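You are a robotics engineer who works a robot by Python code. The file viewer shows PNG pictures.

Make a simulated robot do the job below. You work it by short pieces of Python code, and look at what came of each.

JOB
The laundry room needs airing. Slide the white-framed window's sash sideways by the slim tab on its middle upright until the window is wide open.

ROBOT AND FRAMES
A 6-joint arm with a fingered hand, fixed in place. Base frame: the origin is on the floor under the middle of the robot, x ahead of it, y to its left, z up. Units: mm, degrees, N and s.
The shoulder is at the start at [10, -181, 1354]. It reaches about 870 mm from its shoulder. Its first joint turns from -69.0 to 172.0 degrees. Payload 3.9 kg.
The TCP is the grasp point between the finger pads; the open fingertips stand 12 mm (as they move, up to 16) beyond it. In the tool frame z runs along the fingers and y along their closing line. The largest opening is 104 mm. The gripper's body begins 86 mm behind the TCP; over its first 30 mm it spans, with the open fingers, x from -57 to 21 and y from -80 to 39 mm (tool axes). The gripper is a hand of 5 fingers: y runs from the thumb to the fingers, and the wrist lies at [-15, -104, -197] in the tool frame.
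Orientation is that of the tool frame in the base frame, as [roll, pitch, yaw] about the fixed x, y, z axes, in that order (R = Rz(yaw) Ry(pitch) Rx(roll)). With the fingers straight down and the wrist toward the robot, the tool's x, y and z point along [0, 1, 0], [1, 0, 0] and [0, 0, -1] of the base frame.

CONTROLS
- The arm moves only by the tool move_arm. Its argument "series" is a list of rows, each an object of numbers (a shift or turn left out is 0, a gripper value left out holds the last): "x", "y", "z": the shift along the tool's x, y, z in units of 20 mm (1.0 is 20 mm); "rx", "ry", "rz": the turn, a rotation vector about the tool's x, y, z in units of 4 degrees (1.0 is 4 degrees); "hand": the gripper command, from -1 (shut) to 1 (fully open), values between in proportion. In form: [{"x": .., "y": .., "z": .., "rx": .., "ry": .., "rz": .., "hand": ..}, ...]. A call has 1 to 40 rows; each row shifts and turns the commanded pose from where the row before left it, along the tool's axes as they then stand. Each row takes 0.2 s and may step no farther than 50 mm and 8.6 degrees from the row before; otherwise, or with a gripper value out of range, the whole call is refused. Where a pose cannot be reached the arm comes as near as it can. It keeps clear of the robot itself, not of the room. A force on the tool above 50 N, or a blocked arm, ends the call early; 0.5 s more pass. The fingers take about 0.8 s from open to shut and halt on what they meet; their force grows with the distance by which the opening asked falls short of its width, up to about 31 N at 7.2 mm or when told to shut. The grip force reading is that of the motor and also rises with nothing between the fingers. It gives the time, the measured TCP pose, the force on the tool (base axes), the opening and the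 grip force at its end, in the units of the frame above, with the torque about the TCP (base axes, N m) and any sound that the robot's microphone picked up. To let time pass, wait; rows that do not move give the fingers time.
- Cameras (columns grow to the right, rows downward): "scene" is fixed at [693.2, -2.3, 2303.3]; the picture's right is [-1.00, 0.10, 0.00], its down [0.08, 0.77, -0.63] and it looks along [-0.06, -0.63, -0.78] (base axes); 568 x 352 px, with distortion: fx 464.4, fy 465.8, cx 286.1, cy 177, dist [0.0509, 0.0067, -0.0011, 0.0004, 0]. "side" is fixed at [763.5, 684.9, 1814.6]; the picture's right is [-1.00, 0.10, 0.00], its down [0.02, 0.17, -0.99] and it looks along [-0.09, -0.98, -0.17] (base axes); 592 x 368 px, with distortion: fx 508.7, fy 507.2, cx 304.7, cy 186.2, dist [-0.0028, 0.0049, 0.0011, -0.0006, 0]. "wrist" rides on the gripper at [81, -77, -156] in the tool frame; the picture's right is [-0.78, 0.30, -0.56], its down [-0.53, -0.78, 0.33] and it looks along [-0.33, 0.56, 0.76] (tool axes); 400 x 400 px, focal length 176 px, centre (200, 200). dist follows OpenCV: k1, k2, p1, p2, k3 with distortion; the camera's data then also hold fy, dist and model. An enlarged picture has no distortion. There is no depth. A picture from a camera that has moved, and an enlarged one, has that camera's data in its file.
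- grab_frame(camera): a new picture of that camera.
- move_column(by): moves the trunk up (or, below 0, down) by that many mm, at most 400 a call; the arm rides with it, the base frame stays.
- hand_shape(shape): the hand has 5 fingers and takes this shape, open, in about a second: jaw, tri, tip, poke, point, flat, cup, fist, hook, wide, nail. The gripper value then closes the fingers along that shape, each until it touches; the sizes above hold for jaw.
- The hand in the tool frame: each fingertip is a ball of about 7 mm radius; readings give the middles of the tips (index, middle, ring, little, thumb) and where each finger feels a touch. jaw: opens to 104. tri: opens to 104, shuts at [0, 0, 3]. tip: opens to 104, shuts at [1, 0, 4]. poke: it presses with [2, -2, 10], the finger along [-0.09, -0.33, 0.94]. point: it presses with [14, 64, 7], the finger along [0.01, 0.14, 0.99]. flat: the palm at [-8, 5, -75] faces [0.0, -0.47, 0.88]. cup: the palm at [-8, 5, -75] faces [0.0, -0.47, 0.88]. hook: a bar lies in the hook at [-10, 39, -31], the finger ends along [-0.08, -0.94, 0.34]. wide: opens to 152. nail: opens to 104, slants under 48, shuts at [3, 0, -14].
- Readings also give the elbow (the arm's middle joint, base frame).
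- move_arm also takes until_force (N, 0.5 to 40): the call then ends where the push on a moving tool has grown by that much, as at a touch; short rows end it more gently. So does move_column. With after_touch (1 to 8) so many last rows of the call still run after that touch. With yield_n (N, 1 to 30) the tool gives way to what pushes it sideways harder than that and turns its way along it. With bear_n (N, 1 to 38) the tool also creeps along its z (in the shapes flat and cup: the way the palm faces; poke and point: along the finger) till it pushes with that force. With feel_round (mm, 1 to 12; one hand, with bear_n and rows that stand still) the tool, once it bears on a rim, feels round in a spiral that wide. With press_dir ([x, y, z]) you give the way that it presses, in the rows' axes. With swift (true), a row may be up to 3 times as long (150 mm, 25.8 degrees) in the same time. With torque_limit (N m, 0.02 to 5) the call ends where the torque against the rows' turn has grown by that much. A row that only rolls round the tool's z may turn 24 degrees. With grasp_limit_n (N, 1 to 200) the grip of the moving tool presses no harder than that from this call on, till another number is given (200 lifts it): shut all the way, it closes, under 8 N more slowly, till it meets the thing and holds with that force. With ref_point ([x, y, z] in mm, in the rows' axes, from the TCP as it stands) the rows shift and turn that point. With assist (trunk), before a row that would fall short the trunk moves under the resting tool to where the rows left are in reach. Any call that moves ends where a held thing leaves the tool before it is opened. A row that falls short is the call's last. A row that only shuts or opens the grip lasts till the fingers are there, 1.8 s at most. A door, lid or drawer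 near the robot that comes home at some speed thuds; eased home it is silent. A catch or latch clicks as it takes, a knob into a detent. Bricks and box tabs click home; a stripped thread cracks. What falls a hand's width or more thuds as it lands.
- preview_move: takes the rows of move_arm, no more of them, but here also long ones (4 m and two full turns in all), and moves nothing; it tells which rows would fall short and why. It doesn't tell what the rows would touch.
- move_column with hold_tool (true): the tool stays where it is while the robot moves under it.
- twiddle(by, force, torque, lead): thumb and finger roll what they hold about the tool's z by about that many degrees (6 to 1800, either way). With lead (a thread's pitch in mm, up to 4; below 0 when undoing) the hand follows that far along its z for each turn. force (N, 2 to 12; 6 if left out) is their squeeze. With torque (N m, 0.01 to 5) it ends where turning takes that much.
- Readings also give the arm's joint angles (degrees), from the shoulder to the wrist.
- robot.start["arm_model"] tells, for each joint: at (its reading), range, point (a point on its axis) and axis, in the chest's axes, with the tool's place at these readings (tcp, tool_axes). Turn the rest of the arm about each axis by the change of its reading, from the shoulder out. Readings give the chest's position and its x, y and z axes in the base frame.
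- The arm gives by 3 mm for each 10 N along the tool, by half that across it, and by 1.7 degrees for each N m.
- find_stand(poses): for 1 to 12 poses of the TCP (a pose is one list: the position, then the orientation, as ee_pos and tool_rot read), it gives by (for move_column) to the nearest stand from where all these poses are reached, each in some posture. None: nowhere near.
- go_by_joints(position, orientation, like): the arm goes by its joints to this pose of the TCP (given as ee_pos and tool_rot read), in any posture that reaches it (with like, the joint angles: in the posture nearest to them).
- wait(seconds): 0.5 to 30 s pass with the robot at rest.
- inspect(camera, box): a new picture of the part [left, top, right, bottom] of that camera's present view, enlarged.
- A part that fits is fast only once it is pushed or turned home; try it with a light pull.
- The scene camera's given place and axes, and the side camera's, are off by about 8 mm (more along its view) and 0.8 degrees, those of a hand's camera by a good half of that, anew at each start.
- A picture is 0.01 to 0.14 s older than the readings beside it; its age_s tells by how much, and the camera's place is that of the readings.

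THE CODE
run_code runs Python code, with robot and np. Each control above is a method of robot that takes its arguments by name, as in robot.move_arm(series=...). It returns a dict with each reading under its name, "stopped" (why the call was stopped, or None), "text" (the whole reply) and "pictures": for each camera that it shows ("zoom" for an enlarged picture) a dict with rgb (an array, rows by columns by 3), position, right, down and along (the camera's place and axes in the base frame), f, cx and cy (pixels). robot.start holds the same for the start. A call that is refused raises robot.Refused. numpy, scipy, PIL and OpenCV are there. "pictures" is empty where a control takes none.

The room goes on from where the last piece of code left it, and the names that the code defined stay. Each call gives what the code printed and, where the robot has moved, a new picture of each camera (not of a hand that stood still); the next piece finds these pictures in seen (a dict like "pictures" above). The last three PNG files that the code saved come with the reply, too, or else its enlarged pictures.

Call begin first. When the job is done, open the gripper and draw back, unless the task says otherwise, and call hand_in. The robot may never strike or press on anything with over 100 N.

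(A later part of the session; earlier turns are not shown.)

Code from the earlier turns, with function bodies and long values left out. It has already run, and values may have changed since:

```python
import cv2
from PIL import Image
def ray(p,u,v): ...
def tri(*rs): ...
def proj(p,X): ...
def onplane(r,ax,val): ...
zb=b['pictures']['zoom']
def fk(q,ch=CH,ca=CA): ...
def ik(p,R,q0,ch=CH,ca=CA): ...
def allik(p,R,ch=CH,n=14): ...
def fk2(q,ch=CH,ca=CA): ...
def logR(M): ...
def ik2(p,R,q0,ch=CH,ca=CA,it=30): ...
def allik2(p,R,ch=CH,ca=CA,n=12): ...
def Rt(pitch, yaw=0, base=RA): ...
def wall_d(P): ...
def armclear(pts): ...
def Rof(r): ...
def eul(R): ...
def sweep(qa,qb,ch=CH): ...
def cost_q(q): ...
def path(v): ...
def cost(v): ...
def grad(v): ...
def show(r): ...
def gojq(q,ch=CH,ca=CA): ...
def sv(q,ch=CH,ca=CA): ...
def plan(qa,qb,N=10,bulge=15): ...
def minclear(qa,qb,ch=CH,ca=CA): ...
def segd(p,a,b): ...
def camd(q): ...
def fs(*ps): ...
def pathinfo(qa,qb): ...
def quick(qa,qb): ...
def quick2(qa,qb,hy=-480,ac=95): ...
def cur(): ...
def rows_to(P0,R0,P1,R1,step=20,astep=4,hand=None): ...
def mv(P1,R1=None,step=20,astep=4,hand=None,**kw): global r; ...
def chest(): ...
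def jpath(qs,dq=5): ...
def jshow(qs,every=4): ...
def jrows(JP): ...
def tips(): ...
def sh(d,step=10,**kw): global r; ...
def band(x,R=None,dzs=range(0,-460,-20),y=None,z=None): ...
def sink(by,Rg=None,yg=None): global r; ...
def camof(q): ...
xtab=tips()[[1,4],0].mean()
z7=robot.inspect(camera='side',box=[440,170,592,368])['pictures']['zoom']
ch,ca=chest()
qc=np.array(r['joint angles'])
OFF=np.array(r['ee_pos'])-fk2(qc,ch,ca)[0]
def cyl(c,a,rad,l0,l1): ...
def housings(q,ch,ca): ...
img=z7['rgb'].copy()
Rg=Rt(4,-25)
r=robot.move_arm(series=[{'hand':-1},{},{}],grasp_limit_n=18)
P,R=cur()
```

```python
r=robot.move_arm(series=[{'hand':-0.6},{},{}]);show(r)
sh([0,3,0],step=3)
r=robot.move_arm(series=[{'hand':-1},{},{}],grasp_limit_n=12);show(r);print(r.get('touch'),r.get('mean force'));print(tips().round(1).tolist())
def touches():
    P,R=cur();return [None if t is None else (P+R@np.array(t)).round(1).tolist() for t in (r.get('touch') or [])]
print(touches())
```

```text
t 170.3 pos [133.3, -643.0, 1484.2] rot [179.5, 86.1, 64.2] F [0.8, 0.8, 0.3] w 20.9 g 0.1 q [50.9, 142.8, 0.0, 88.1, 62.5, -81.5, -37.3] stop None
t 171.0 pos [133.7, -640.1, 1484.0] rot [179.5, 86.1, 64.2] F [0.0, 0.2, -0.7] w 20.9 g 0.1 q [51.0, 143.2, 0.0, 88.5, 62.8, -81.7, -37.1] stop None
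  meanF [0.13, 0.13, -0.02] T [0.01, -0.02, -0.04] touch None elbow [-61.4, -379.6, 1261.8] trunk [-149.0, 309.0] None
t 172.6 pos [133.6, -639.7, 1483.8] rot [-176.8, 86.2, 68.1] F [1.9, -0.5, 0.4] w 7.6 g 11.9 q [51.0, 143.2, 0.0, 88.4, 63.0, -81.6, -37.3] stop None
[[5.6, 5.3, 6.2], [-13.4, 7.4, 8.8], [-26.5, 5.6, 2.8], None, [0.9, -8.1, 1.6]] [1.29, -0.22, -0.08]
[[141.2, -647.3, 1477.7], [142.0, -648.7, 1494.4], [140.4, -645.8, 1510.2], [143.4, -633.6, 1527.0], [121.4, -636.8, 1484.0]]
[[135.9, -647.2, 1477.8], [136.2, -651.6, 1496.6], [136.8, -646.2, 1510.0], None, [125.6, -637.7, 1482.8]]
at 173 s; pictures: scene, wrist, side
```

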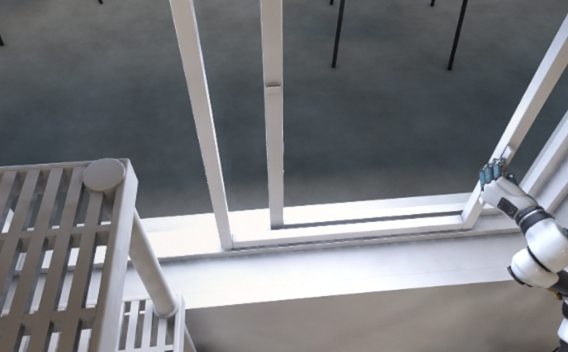

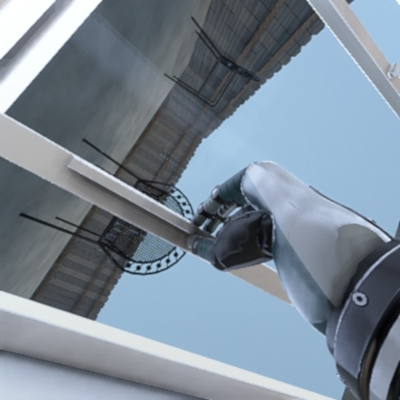

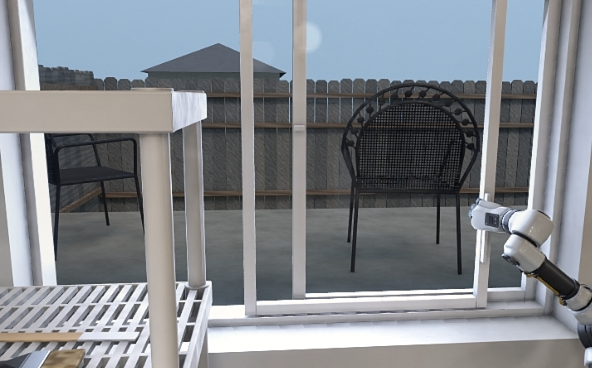

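```python
sh([-16,0,0],step=4,until_force=20);print(touches())
if not r['stopped']:
    sh([-70,0,0],step=4,until_force=8);print(touches())
print(r['text'])
z7=robot.inspect(camera='side',box=[470,170,592,340])['pictures']['zoom']
z6=robot.inspect(camera='scene',box=[470,130,568,250])['pictures']['zoom']
```

```text
t 174.1 pos [125.9, -637.6, 1484.9] rot [-172.4, 86.3, 73.0] F [10.6, 0.1, 3.1] w 7.0 g 12.4 q [53.1, 143.1, 0.0, 89.1, 63.4, -81.8, -39.1] stop None
  meanF [11.58, -1.2, 2.27] T [-0.03, 0.16, 0.22] touch [[7.0, 8.3, 6.5], [-14.2, 10.1, 10.4], [-27.6, 6.8, 2.9], None, [-0.5, -5.0, 2.5]] elbow [-70.0, -381.4, 1255.1] trunk [-149.0, 309.0] None
[[130.9, -646.5, 1477.4], [130.5, -652.1, 1498.3], [130.4, -644.8, 1512.2], None, [120.3, -637.8, 1485.3]]
t 176.3 pos [107.1, -638.3, 1484.0] rot [-168.6, 86.6, 77.4] F [8.4, -0.1, 2.4] w 7.2 g 11.8 q [55.8, 143.0, 0.0, 89.6, 64.0, -82.0, -41.6] stop stopped in row 9: the force on the tool changed by as much as was asked; the commanded pose now lies on the row's line, as far along as the tool got
  meanF None T [-0.05, 0.07, 0.16] touch [[6.7, 8.9, 5.6], [-11.1, 10.1, 9.8], [-27.9, 7.9, 2.8], None, [0.0, -3.9, 2.0]] elbow [-82.9, -383.7, 1250.5] trunk [-151.0, 306.0] None
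[[113.0, -646.6, 1476.9], [112.2, -652.0, 1494.4], [112.8, -645.7, 1511.6], None, [102.7, -638.5, 1483.9]]
time_s: 176.3
ee_pos: [107.1, -638.3, 1484.0]
tool_rot: [-168.6, 86.6, 77.4]
force: [8.4, -0.1, 2.4]
ft_torque: [-0.05, 0.07, 0.16]
width: 7.2
grasp_force: 11.8
shape: jaw
fingertips: [[7.1, 12.9, 3.2], [-10.5, 13.6, 5.0], [-27.5, 12.7, 0.8], [-42.5, 6.1, -12.5], [0.5, -9.7, 2.6]]
touch: [[6.7, 8.9, 5.6], [-11.1, 10.1, 9.8], [-27.9, 7.9, 2.8], -, [0.0, -3.9, 2.0]]
joint angles: [55.8, 143.0, 0.0, 89.6, 64.0, -82.0, -41.6]
elbow: [-82.9, -383.7, 1250.5]
joints allow a turn about the tool's z of: [140.0, -10.0]
trunk travel left (down, up): [-151.0, 306.0]
chest position: [36.9, -2.5, 1040.3]
chest axes: [[0.9699, 0.0002, -0.2436], [0.0007, 1.0, 0.0036], [0.2436, -0.0036, 0.9699]]
stopped in row 9: the force on the tool changed by as much as was asked; the commanded pose now lies on the row's line, as far along as the tool got
at 176 s; pictures: scene, wrist, side, 162_zoom.png, 163_zoom.png
```

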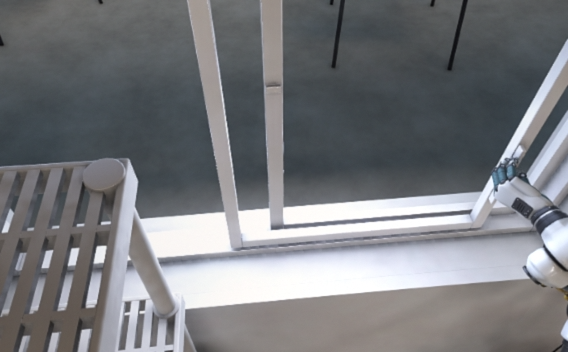

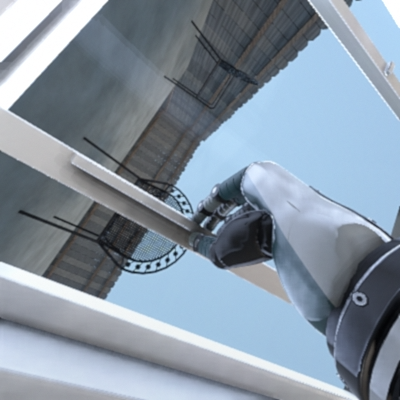

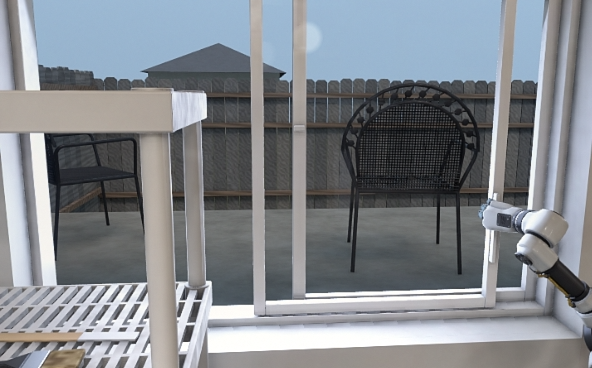

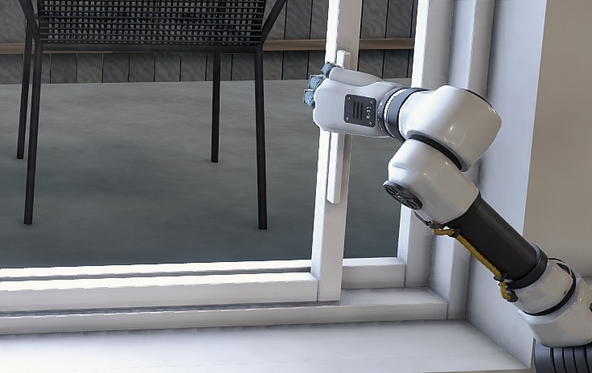

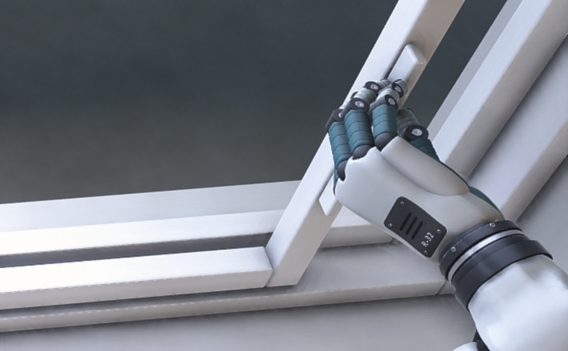

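```python
for k in range(3):
    sh([-4,0,0],step=2,until_force=14);print(touches())
    if r['stopped'] or r['force'][0]>24: break
```

```text
t 177.5 pos [107.0, -638.3, 1484.1] rot [-172.0, 86.7, 73.6] F [11.3, 0.5, 1.3] w 7.1 g 12.0 q [55.9, 142.8, 0.0, 89.7, 63.4, -82.3, -41.5] stop None
  meanF [11.22, 0.28, 2.11] T [0.02, 0.1, 0.22] touch [[7.3, 9.0, 5.9], [-13.4, 11.4, 8.7], [-28.4, 8.2, 2.6], None, [-0.1, -3.9, 2.2]] elbow [-81.2, -381.0, 1251.9] trunk [-151.0, 306.0] None
[[112.9, -647.0, 1476.4], [113.6, -651.7, 1496.9], [112.9, -645.6, 1512.2], None, [102.5, -638.7, 1484.1]]
t 178.5 pos [104.9, -637.4, 1484.0] rot [-168.0, 86.6, 77.9] F [15.8, 0.5, 3.0] w 7.1 g 11.5 q [56.5, 142.8, 0.0, 89.7, 63.7, -82.2, -42.2] stop None
  meanF [15.8, 0.86, 3.09] T [-0.01, 0.11, 0.29] touch [[6.8, 9.7, 7.3], [-11.9, 10.3, 8.8], [-28.4, 9.5, 3.6], None, [1.2, -3.0, 1.8]] elbow [-84.2, -381.9, 1245.0] trunk [-151.0, 306.0] None
[[110.9, -647.6, 1476.7], [110.6, -650.3, 1495.2], [111.8, -646.2, 1512.0], None, [101.4, -637.7, 1482.7]]
t 179.5 pos [105.1, -637.8, 1483.7] rot [-167.5, 86.8, 78.5] F [20.3, 0.1, 4.1] w 7.1 g 12.0 q [56.9, 142.9, 0.0, 89.9, 63.9, -82.2, -42.5] stop None
  meanF [20.42, 0.67, 3.97] T [-0.03, 0.12, 0.29] touch [[6.9, 10.3, 7.1], [-12.1, 12.1, 9.0], [-27.5, 9.5, 2.7], None, [0.5, -1.4, 2.0]] elbow [-85.8, -381.5, 1244.9] trunk [-151.0, 306.0] None
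[[111.7, -648.1, 1476.3], [112.4, -651.6, 1495.1], [112.4, -645.6, 1510.9], None, [103.0, -639.0, 1483.1]]
at 180 s; pictures: scene, wrist, side
```

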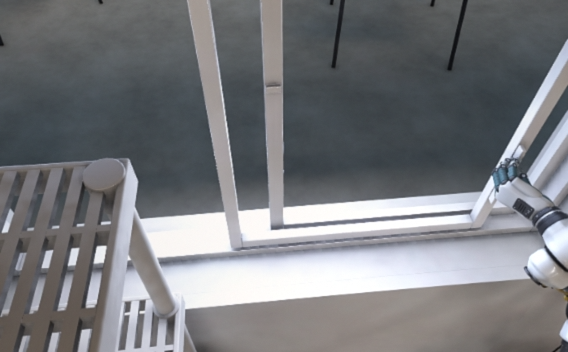

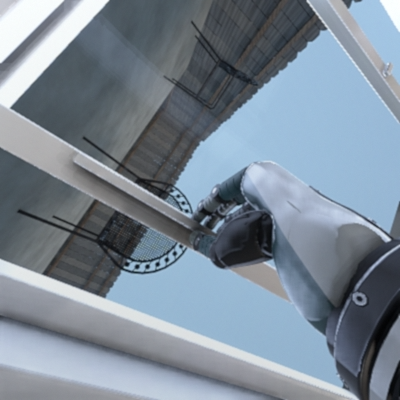

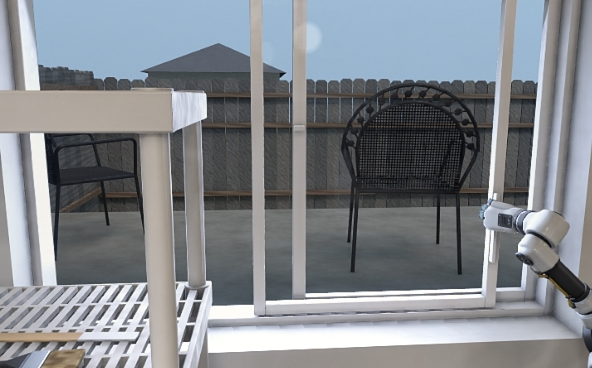

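```python
for k in range(2):
    sh([-4,0,0],step=2,until_force=10);print(touches())
    if r['stopped'] or r['force'][0]>28: break
z8=robot.inspect(camera='side',box=[220,0,560,340])['pictures']['zoom']
z9=robot.inspect(camera='side',box=[225,60,330,170])['pictures']['zoom']
```

```text
t 180.5 pos [102.1, -635.7, 1484.8] rot [-165.0, 86.7, 81.4] F [24.5, 1.9, 4.1] w 7.8 g 12.3 q [57.5, 142.9, 0.0, 90.0, 64.2, -82.2, -43.1] stop None
  meanF [24.19, 1.75, 4.87] T [-0.06, 0.15, 0.37] touch [[6.8, 11.6, 7.7], [-13.3, 14.2, 10.0], [-28.3, 12.4, 4.2], None, [0.0, -0.5, 2.0]] elbow [-85.5, -383.1, 1241.6] trunk [-151.0, 306.0] None
[[109.7, -647.0, 1477.4], [111.0, -651.3, 1497.3], [111.5, -646.1, 1512.6], None, [100.8, -637.3, 1484.7]]
t 181.5 pos [102.8, -636.1, 1483.4] rot [-160.4, 86.9, 86.5] F [28.7, 3.2, 5.1] w 8.3 g 11.8 q [58.2, 142.8, 0.0, 90.2, 64.4, -82.2, -43.8] stop None
  meanF [29.54, 2.69, 5.59] T [-0.04, 0.2, 0.42] touch [[7.3, 14.0, 6.3], [-12.8, 14.9, 9.9], [-27.3, 13.0, 4.3], None, [0.5, 0.9, 1.9]] elbow [-91.3, -379.9, 1243.7] trunk [-151.0, 306.0] None
[[113.2, -647.0, 1475.5], [112.6, -651.7, 1495.4], [113.0, -646.6, 1510.2], None, [102.9, -638.2, 1482.8]]
at 182 s; pictures: scene, wrist, side, 171_zoom.png, 172_zoom.png
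```

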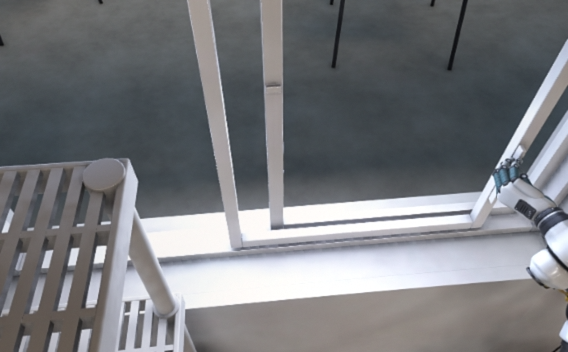

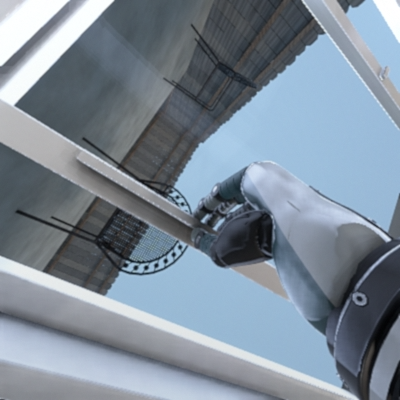

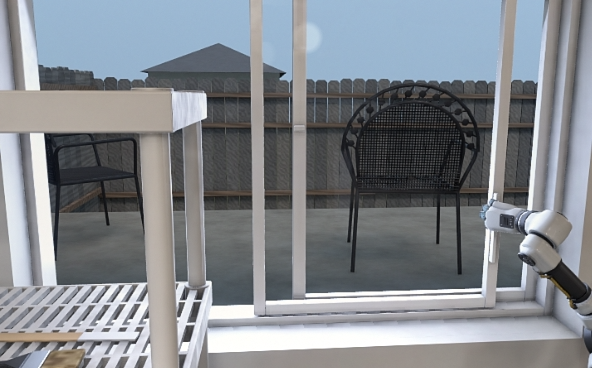

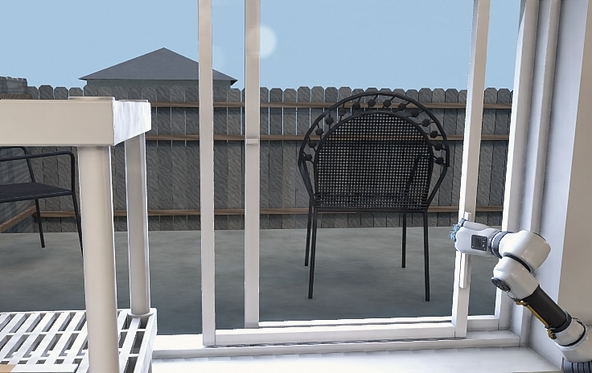

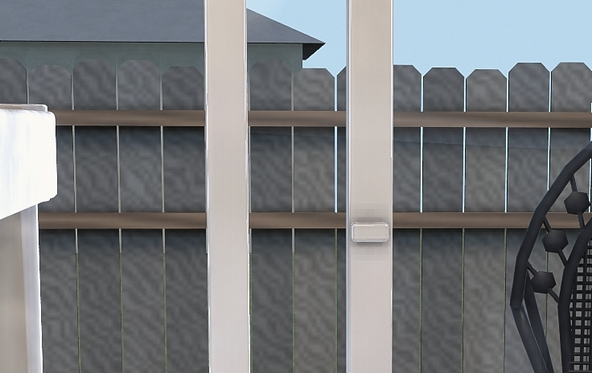

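```python
sh([16,0,0],step=4)
r=robot.move_arm(series=[{'hand':-0.3},{},{}]);show(r);print(touches(),tips().round(1).tolist())
r=robot.wait(seconds=0.5)
ch,ca=chest();qc=np.array(r['joint angles']);OFF=np.array(r['ee_pos'])-fk2(qc,ch,ca)[0];P,R=cur()
for d_ in ([0,30,0],[10,45,-10],[40,60,-30],[120,70,-50],[200,80,-60]):
    q,e,pts,_=ik2(P+d_-OFF,R,qc,ch,ca);print(d_,q.round(0),round(e,1),[round(min(wall_d(h) for h in Hs)) for Hs in housings(q,ch,ca)])
```

```text
t 182.8 pos [105.0, -636.8, 1483.2] rot [-168.9, 86.7, 76.8] F [11.3, 5.2, 0.1] w 8.2 g 12.6 q [56.1, 142.6, 0.0, 89.8, 63.3, -82.4, -41.7] stop None
  meanF [12.48, 5.06, 0.69] T [-0.04, 0.11, 0.22] touch [[8.3, 10.1, 7.1], [-11.5, 11.4, 9.3], [-28.3, 8.3, 4.6], None, [-0.1, -2.6, 2.3]] elbow [-80.5, -383.3, 1247.9] trunk [-151.0, 306.0] None
t 185.3 pos [106.3, -636.3, 1483.7] rot [-166.8, 86.7, 79.3] F [0.8, 0.5, -0.3] w 37.1 g 0.1 q [55.4, 143.2, 0.0, 89.8, 64.1, -82.2, -41.4] stop None
[] [[127.3, -650.2, 1474.9], [128.9, -651.3, 1493.8], [131.4, -648.2, 1510.2], [136.8, -639.8, 1525.3], [81.5, -627.7, 1483.6]]
[0, 30, 0] [ 56. 147.   0.  94.  67. -84. -39.] 0.0 [147, 61, 79]
[10, 45, -10] [ 57. 147.   0.  98.  68. -86. -35.] 1.7 [164, 62, 82]
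[40, 60, -30] [ 56. 147.   0. 104.  66. -88. -29.] 0.0 [200, 60, 84]
[120, 70, -50] [ 46. 147.   0. 105.  65. -87. -18.] 3.4 [215, 65, 110]
[200, 80, -60] [ 33. 147.   0. 101.  68. -83.  -8.] 44.8 [188, 90, 154]
at 186 s; pictures: scene, wrist, side
```

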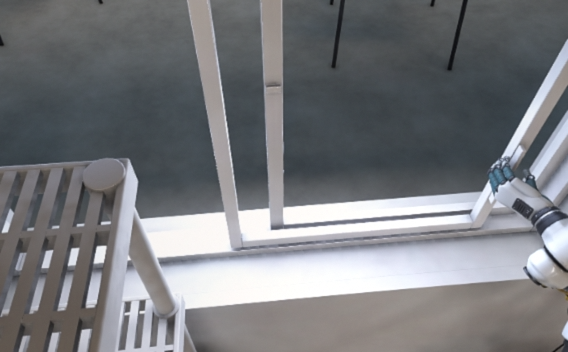

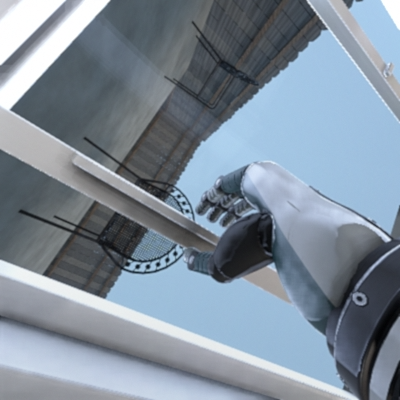

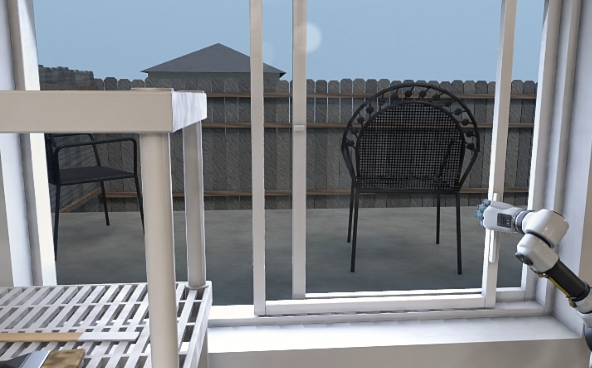

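```python
sh([0,28,0],step=7,until_force=6)
sh([0,18,-25],step=8,until_force=6)
ch,ca=chest();qc=np.array(r['joint angles']);OFF=np.array(r['ee_pos'])-fk2(qc,ch,ca)[0]
JP=jpath([qc,np.array([48,145.5,0,104,55,-66,-10.]),np.array([33,145,0,108,35,-45,30.])],6);jshow(JP,2)
print(min(min(wall_d(h) for Hs in housings(q,ch,ca) for h in Hs) for q in JP))
rows=jrows(JP);pv=robot.preview_move(series=rows);print(pv['text'])
if pv['text'].startswith('every row'):
    r=robot.move_arm(series=rows);show(r)
    r=robot.move_arm(series=[{'hand':1},{},{}]);show(r)
    r=robot.wait(seconds=3);print(tips().round(0))
zf1=robot.inspect(camera='side',box=[0,0,592,368])['pictures']['zoom']
zf2=robot.inspect(camera='side',box=[440,180,560,330])['pictures']['zoom']
```

```text
t 187.5 pos [98.8, -612.1, 1484.7] rot [175.9, 86.4, 60.8] F [0.5, 0.5, -0.6] w 37.2 g 0.0 q [56.7, 145.8, 0.0, 93.2, 65.7, -84.3, -38.5] stop None
  meanF [-0.01, -0.05, -0.08] T [0.02, -0.01, 0.01] touch None elbow [-93.3, -367.5, 1253.8] trunk [-151.0, 306.0] None
t 189.3 pos [99.5, -593.7, 1459.6] rot [177.5, 86.5, 62.7] F [-0.4, -0.1, -0.1] w 37.2 g 0.2 q [61.0, 144.0, 0.0, 101.7, 64.0, -88.8, -35.1] stop None
  meanF [-0.07, 0.02, -0.23] T [-0.01, -0.02, 0.03] touch None elbow [-103.4, -376.8, 1237.5] trunk [-151.0, 306.0] None
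0 [ 61. 144.   0. 102.  64. -89. -35.] [  99. -587. 1463.] arm 127 hand 19 xmax 169 sv 83 (159, 53)
2 [ 56. 145.   0. 103.  60. -80. -25.] [ 164. -576. 1485.] arm 131 hand 37 xmax 227 sv 82 (183, 61)
4 [ 51. 145.   0. 104.  57. -71. -15.] [ 235. -559. 1497.] arm 136 hand 64 xmax 300 sv 80 (206, 63)
6 [ 46. 145.   0. 105.  52. -63.  -4.] [ 299. -537. 1499.] arm 141 hand 95 xmax 366 sv 78 (227, 61)
8 [ 42. 145.   0. 106.  46. -57.   7.] [ 357. -514. 1492.] arm 147 hand 115 xmax 423 sv 77 (246, 61)
10 [ 37. 145.   0. 107.  41. -51.  19.] [ 414. -485. 1475.] arm 156 hand 134 xmax 478 sv 76 (261, 64)
12 [ 33. 145.   0. 108.  35. -45.  30.] [ 468. -454. 1448.] arm 166 hand 157 xmax 530 sv 74 (274, 71)
46.84688829288643
every row is in reach
fingertips at the last pose, as now bent (base frame): [[494.0, -457.0, 1449.0], [487.0, -458.0, 1466.0], [479.0, -455.0, 1480.0], [471.0, -445.0, 1493.0], [448.0, -475.0, 1434.0]]
t 192.4 pos [468.9, -463.4, 1444.6] rot [78.6, 65.2, 10.3] F [0.7, -0.2, -0.1] w 37.2 g 0.1 q [32.8, 144.8, 0.0, 107.7, 34.9, -45.4, 29.8] stop None
t 198.6 pos [468.0, -463.4, 1444.7] rot [78.5, 65.3, 10.2] F [0.1, 0.0, 0.9] w 98.0 g 0.2 q [33.0, 144.7, 0.0, 107.8, 35.0, -45.4, 29.5] stop None
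[[ 520. -446. 1464.]
 [ 515. -446. 1478.]
 [ 508. -445. 1494.]
 [ 491. -428. 1505.]
 [ 419. -487. 1421.]]
at 202 s; pictures: scene, wrist, side, 184_zoom.png, 185_zoom.png
```

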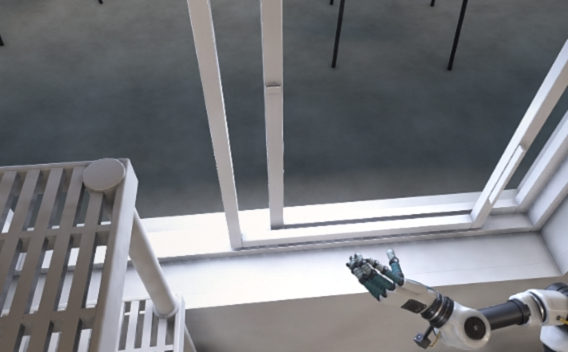

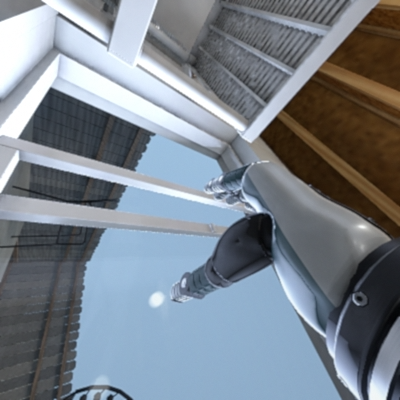

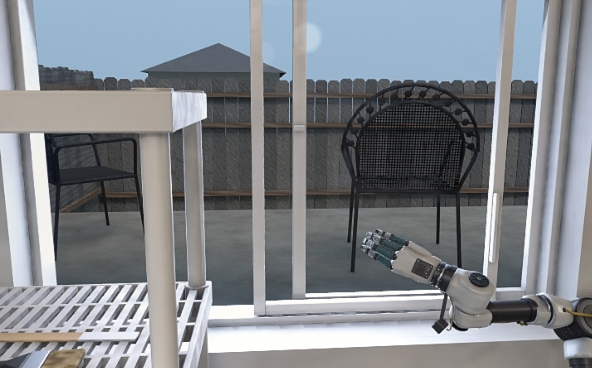

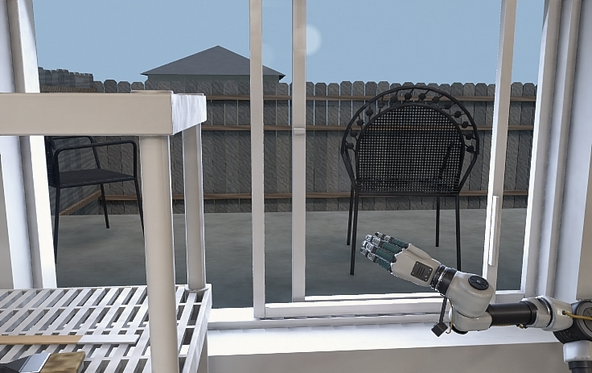

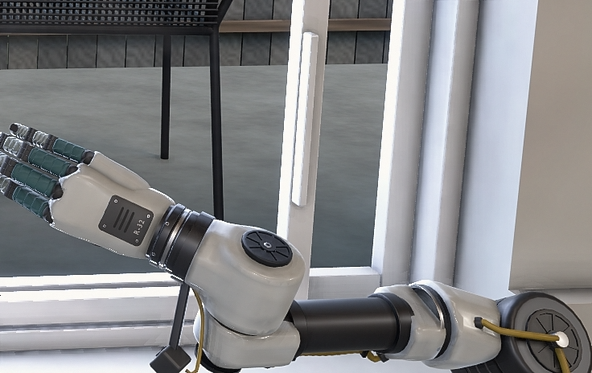

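```python
print('tab now',onplane(ray(zf2,311,35),1,-637),'tab at start',onplane(ray(zb,294,57),1,-637))
print('gap edges',onplane(ray(zf1,250,70),1,-657),onplane(ray(zf1,33,70),1,-657))
```

```text
tab now [ 104.2 -637.  1552.1] tab at start [ 651.5 -637.  1556.5]
gap edges [ 774.4 -657.  1891.2] [1306.1 -657.  1888.2]
at 202 s; pictures: none, as the robot has not moved
```

Request:
hand_in()

```text
Handed in.
```

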